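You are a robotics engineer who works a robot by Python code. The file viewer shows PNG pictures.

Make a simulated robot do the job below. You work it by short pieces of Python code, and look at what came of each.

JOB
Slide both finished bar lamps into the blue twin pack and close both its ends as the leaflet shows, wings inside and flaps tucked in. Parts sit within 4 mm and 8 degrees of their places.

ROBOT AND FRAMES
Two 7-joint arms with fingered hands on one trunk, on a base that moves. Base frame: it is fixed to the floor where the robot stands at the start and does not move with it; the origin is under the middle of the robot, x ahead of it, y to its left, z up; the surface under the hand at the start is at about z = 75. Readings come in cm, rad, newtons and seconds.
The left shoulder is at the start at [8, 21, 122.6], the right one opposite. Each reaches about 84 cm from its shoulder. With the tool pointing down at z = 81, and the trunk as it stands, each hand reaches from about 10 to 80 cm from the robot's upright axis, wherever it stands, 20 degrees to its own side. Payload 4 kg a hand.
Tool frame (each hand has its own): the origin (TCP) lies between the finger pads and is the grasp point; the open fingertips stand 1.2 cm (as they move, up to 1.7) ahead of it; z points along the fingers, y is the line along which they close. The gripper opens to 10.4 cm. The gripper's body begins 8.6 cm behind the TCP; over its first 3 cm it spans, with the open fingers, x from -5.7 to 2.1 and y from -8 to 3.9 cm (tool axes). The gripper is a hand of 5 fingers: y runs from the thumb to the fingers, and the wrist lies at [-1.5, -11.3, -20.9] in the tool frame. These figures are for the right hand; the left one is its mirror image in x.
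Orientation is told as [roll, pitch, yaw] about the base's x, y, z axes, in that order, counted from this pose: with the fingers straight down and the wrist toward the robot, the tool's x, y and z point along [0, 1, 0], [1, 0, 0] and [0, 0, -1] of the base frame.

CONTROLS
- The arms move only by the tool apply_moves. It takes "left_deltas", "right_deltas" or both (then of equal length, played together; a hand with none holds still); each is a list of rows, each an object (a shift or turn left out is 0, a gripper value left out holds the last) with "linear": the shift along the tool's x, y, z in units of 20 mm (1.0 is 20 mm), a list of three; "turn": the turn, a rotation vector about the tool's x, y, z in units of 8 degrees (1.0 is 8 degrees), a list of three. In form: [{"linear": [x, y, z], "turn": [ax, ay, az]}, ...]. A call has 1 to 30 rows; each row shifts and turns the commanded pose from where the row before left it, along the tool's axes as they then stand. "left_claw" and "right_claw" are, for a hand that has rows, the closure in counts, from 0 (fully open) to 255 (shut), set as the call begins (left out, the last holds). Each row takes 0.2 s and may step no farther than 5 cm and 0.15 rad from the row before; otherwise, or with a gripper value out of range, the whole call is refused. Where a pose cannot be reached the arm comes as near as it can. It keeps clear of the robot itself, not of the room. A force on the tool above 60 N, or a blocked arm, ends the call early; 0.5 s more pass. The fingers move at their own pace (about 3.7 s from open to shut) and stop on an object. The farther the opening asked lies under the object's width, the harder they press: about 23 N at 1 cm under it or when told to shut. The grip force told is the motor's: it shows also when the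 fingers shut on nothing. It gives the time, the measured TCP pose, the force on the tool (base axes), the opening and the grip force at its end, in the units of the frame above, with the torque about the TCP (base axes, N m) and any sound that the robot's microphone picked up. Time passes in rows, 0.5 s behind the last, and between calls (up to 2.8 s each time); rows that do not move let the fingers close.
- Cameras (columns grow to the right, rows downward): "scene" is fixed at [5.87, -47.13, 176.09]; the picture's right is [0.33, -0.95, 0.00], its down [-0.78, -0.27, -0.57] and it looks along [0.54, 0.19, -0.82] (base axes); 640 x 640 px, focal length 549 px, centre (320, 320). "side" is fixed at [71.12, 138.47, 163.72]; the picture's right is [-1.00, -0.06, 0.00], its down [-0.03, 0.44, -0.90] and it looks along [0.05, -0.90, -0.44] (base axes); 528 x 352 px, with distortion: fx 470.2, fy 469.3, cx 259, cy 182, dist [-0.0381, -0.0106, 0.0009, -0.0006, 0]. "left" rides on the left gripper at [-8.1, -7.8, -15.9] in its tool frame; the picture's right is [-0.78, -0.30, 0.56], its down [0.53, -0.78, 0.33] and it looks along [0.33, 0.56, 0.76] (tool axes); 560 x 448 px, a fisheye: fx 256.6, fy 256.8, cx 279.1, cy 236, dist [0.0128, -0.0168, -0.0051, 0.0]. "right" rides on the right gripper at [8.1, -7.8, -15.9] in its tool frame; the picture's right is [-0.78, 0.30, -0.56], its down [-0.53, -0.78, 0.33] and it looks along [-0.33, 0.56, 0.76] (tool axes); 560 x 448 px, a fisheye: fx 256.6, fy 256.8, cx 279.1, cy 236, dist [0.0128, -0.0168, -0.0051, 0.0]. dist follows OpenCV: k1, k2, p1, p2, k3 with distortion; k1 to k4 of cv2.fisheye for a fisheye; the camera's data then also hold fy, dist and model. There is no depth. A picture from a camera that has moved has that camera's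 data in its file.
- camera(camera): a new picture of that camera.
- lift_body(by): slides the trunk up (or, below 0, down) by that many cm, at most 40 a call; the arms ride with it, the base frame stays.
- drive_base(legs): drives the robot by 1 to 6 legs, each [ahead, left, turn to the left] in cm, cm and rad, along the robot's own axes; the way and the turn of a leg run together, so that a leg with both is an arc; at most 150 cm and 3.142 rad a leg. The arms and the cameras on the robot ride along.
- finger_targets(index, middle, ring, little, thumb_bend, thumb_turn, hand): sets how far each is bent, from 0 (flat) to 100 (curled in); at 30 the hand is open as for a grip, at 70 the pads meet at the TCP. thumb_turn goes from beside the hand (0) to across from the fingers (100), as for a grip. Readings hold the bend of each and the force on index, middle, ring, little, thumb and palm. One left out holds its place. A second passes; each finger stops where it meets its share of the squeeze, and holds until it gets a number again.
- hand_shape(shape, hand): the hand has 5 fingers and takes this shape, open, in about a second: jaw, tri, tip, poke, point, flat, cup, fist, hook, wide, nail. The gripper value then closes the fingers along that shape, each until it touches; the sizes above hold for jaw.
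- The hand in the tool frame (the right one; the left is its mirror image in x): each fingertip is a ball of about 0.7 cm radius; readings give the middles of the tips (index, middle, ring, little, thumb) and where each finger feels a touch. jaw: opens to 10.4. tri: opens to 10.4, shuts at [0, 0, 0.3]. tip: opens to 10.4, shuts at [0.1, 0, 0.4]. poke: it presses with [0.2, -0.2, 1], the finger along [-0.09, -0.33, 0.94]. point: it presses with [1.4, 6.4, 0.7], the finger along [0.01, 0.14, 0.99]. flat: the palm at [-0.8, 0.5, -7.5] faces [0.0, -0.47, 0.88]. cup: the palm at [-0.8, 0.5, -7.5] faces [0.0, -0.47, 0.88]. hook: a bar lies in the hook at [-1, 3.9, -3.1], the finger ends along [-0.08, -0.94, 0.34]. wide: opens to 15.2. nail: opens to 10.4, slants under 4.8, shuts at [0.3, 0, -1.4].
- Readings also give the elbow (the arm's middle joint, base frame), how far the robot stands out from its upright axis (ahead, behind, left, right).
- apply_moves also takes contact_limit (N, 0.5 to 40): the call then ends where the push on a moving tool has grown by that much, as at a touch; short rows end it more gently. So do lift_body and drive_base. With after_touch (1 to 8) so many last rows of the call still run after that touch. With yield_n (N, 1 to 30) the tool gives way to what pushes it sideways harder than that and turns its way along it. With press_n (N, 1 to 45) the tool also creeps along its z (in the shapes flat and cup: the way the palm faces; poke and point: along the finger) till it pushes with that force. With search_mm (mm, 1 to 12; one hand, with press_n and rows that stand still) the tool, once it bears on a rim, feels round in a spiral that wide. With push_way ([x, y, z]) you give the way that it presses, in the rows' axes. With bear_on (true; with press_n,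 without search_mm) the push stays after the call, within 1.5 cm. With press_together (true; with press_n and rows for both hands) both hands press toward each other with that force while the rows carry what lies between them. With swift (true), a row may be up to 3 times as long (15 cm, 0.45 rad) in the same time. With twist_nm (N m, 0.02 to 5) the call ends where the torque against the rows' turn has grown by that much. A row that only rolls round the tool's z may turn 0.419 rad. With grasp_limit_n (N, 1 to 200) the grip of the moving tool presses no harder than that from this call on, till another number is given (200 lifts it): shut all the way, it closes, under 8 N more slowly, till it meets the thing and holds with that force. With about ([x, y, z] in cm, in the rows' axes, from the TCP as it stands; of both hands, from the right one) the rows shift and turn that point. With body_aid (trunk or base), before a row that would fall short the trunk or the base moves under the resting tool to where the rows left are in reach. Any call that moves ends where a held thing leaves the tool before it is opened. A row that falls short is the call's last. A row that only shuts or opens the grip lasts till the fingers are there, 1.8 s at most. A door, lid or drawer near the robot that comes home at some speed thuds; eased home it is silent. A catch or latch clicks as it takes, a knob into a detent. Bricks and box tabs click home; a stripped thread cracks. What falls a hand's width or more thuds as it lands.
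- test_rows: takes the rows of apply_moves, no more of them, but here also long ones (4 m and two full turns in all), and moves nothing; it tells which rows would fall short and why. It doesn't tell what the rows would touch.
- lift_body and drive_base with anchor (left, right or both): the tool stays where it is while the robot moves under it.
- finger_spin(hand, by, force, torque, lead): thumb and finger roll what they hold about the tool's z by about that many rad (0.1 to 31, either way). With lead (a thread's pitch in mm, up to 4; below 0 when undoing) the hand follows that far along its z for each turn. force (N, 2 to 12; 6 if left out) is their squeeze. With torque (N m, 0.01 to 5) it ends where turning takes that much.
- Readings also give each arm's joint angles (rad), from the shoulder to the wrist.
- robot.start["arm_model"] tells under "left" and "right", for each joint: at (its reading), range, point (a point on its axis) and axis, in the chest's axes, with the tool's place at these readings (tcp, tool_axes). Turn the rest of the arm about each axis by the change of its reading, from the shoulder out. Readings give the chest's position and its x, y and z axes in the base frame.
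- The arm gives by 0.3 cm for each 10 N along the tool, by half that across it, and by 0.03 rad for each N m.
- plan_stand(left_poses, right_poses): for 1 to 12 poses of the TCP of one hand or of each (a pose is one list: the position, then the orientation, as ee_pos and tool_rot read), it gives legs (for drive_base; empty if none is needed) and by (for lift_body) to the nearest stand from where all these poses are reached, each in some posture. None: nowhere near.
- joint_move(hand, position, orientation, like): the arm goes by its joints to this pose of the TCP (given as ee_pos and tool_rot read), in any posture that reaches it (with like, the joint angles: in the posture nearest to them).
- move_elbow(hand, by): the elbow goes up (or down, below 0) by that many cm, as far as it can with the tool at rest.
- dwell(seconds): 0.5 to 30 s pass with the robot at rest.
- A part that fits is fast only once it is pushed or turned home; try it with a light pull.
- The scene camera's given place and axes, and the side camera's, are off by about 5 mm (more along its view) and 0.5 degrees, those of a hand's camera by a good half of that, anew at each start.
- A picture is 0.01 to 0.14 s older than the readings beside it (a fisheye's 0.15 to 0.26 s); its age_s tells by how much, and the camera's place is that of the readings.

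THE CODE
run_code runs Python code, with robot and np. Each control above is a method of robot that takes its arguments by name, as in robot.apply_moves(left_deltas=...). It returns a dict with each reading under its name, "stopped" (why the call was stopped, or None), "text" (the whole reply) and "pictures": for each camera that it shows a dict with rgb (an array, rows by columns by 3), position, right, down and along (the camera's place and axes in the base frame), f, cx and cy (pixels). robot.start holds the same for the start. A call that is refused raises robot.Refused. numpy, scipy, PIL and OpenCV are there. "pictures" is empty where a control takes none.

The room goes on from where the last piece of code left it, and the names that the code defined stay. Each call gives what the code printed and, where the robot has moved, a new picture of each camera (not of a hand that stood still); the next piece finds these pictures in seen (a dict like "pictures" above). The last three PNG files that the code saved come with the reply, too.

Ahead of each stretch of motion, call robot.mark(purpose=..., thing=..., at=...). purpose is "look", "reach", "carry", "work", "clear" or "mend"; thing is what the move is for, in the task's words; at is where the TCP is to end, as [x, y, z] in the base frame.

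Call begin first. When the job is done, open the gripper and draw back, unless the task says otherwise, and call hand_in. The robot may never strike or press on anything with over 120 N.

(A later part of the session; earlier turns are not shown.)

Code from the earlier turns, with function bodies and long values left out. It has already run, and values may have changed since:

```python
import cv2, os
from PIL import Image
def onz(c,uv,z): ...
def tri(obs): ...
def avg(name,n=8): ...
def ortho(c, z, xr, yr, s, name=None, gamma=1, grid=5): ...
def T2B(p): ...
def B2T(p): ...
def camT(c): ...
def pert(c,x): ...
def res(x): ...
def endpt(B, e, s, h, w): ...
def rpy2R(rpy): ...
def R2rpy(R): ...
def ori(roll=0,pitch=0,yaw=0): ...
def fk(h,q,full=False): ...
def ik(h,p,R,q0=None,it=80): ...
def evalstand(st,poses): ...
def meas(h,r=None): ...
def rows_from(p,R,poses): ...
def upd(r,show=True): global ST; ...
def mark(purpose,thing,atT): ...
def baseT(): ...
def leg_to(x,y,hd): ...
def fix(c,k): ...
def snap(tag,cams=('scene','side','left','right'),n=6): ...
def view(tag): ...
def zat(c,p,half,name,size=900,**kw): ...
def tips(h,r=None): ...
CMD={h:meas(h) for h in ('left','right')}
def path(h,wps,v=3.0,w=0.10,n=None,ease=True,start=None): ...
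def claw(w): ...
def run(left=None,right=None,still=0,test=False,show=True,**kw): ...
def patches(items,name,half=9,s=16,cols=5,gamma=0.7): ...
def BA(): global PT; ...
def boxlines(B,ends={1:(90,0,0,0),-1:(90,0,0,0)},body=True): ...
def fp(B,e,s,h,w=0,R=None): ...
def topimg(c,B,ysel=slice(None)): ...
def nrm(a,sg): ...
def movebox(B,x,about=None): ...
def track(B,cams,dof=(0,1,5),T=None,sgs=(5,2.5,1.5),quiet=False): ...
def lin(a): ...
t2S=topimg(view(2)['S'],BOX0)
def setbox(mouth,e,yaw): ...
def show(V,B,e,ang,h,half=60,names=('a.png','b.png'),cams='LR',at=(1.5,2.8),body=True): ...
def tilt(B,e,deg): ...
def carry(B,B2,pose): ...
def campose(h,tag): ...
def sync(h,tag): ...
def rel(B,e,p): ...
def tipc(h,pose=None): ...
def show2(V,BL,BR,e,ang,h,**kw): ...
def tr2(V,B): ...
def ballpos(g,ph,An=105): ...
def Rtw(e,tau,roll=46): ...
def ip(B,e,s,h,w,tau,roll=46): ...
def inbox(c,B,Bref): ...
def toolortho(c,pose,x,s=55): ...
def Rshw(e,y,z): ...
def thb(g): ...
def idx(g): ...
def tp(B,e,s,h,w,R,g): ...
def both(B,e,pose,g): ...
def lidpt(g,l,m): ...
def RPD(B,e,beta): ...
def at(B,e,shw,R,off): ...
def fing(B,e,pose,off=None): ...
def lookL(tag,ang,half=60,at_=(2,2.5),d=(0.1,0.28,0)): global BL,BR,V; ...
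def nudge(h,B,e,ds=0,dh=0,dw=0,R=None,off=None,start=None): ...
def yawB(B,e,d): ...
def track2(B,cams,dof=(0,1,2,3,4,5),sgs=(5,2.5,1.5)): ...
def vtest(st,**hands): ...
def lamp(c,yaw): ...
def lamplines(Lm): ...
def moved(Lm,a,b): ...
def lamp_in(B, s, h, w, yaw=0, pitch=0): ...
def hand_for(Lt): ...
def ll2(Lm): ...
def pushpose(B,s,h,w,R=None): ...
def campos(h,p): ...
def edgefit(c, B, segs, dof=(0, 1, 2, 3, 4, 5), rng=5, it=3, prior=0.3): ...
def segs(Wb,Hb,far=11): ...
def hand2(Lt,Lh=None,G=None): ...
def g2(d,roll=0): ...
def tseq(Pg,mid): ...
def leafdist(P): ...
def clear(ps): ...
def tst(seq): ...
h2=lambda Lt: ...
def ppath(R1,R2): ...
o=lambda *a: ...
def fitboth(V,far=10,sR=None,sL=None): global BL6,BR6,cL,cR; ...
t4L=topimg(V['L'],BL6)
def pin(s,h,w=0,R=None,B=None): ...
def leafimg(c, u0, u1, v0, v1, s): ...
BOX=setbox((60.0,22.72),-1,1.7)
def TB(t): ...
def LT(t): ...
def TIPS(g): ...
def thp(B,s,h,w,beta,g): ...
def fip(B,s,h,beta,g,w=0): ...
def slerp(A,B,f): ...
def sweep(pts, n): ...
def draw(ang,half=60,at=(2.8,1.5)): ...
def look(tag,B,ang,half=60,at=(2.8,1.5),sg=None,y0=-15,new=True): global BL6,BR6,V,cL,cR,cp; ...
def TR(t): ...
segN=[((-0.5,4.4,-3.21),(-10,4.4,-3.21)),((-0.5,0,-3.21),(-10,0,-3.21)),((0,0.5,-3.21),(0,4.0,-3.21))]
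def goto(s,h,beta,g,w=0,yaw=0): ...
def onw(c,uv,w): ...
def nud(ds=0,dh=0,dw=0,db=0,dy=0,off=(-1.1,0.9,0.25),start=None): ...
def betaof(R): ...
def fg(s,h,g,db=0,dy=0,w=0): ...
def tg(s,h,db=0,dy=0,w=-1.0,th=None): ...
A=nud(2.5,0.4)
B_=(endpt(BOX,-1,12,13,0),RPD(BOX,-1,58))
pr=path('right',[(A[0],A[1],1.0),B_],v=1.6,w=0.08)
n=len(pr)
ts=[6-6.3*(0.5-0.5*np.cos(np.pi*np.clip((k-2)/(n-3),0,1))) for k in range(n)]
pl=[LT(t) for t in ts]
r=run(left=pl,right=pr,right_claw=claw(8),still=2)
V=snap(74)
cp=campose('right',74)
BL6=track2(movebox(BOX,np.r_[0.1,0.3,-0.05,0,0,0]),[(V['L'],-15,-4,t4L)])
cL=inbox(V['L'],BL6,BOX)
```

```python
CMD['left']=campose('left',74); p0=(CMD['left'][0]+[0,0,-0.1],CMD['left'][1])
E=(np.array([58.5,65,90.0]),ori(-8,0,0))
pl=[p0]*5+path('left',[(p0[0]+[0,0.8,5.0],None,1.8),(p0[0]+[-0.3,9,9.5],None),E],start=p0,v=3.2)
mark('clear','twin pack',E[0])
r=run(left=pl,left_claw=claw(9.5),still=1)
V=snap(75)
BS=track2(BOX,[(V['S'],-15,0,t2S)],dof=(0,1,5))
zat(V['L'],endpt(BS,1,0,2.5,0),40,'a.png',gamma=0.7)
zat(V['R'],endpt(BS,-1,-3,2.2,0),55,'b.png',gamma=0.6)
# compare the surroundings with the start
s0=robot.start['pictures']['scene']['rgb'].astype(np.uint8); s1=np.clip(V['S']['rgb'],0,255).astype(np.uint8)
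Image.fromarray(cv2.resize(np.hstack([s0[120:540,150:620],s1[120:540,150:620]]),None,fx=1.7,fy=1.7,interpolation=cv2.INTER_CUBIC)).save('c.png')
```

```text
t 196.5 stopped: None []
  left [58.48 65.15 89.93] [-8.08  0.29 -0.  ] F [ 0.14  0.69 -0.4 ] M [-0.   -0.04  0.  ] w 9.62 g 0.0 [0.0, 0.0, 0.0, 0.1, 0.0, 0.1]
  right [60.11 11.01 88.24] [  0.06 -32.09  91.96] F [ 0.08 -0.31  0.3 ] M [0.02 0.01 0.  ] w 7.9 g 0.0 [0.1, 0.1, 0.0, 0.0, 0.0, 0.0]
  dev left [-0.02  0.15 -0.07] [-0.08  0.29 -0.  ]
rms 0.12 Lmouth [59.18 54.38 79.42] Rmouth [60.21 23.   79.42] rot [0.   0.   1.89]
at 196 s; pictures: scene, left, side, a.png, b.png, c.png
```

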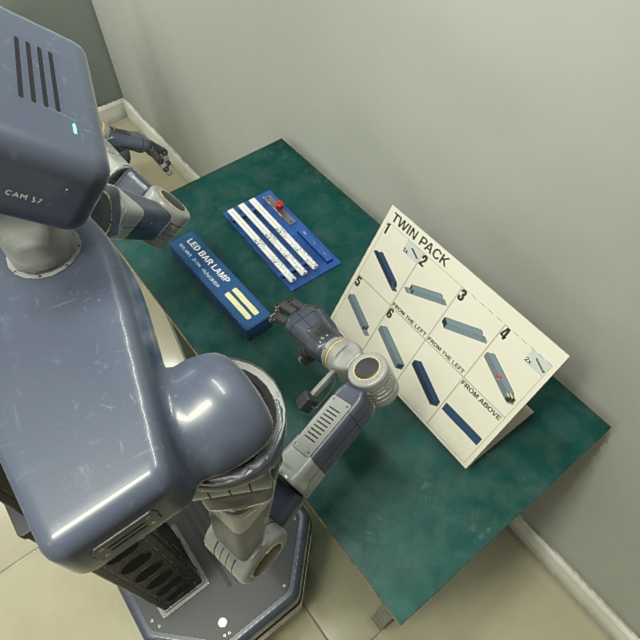

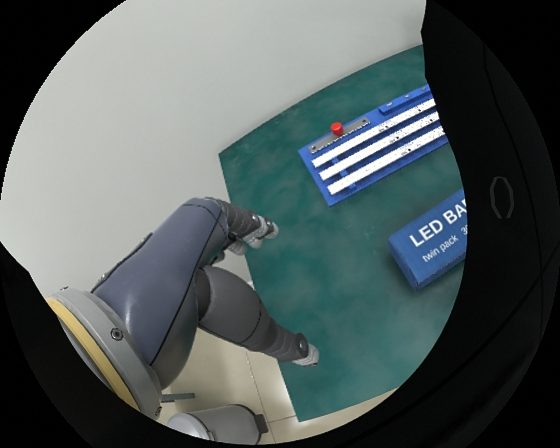

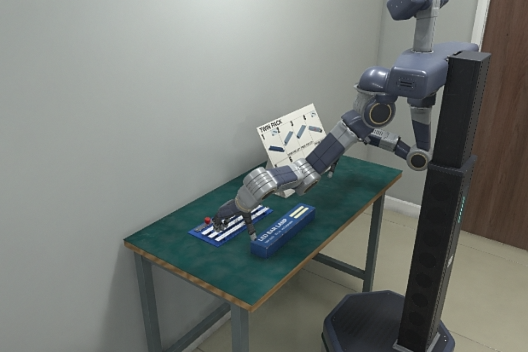

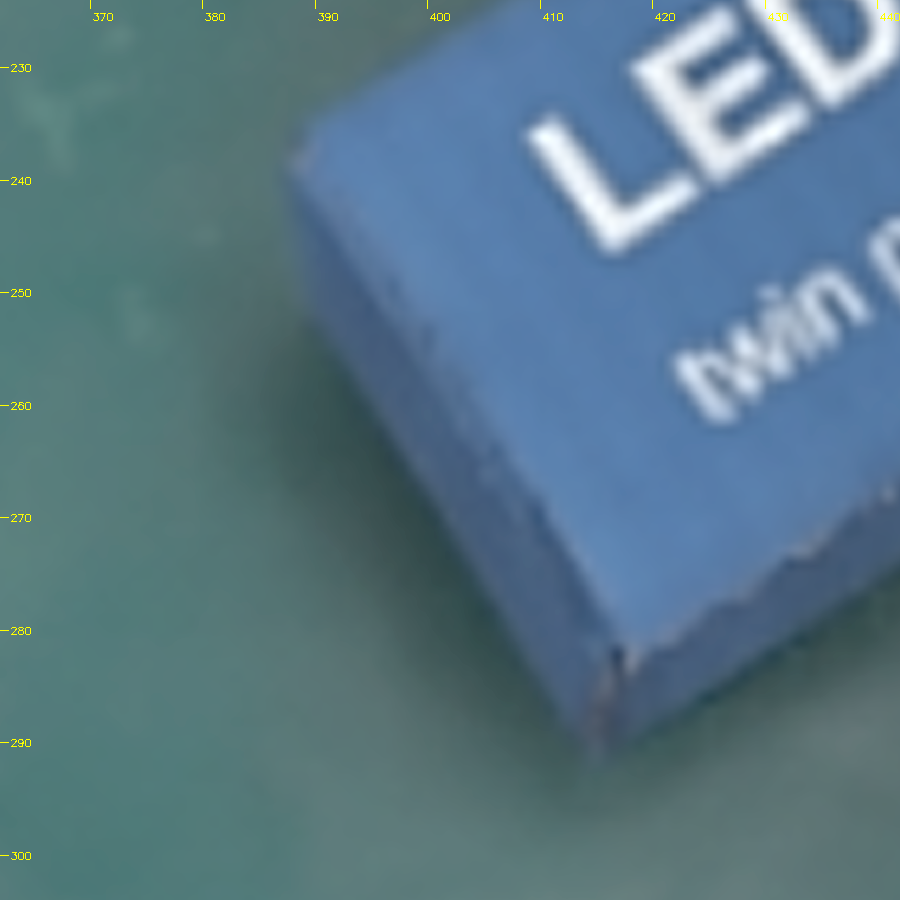

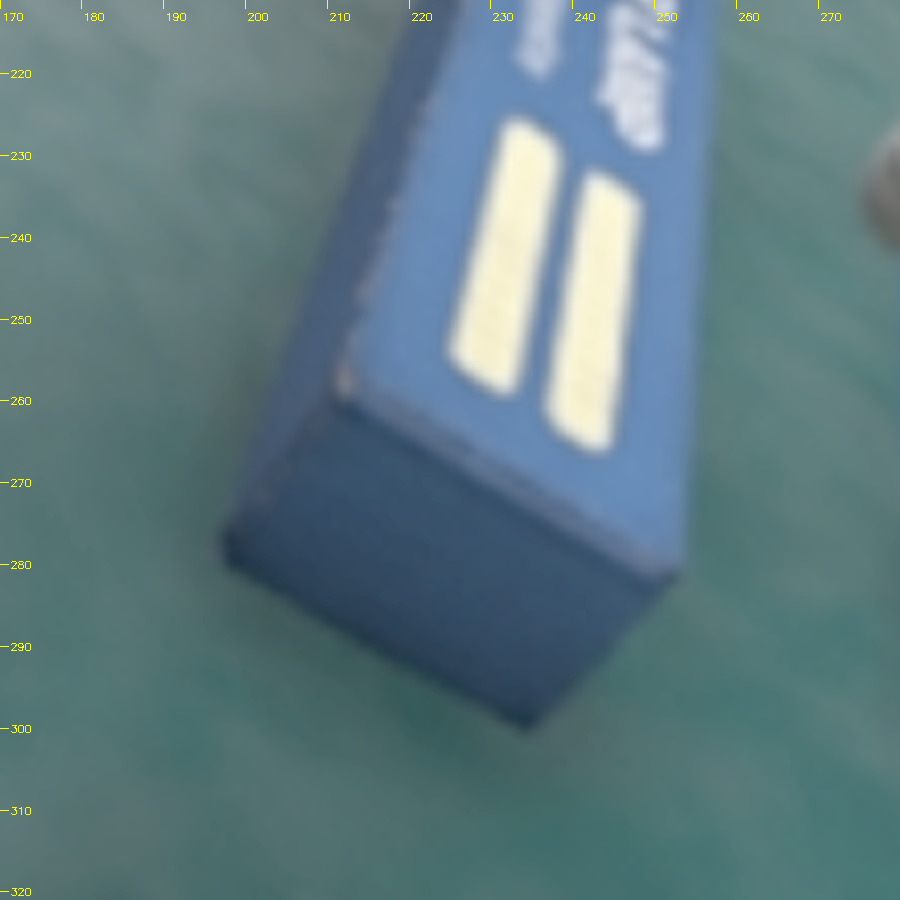

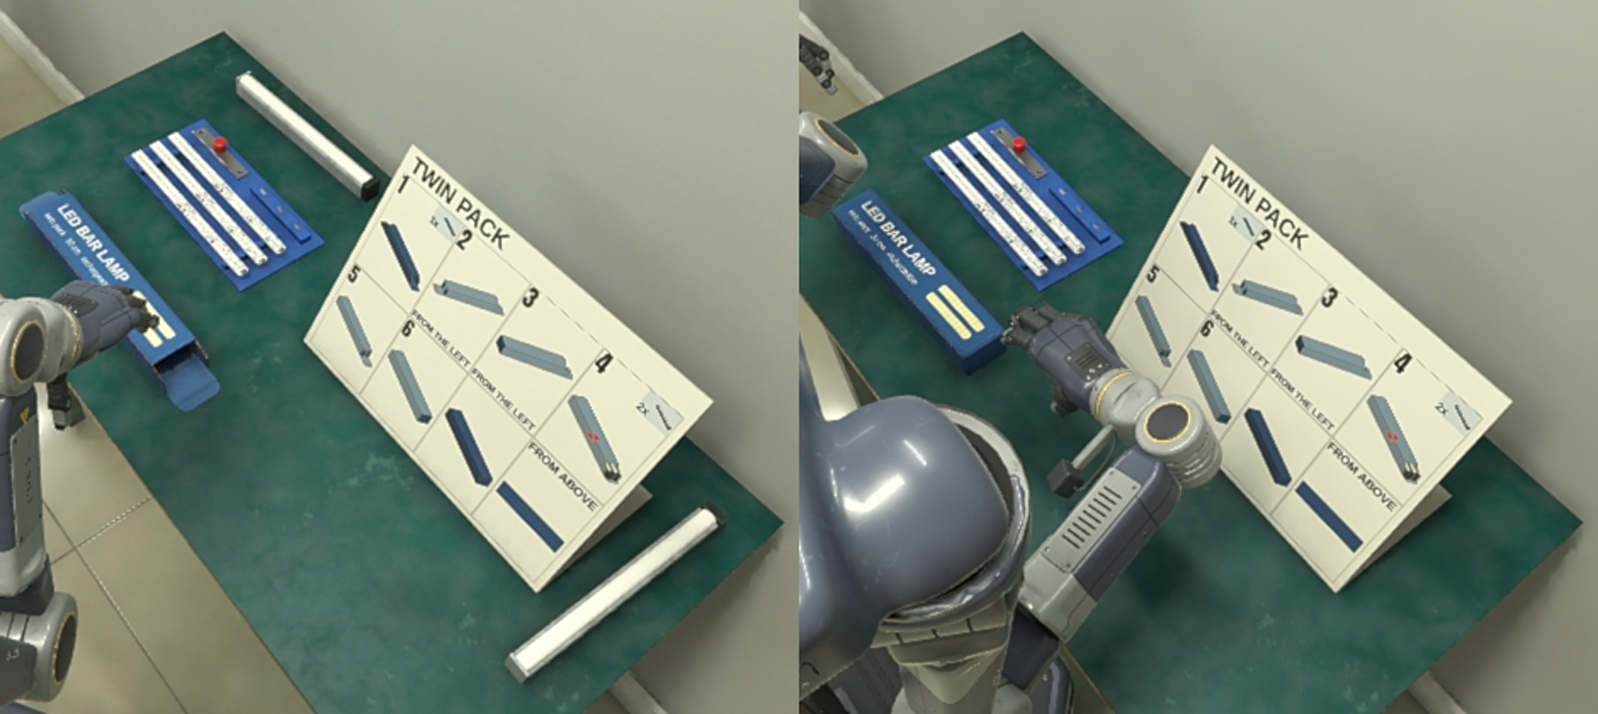

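Request:
hand_in()

```text
Handed in.
```

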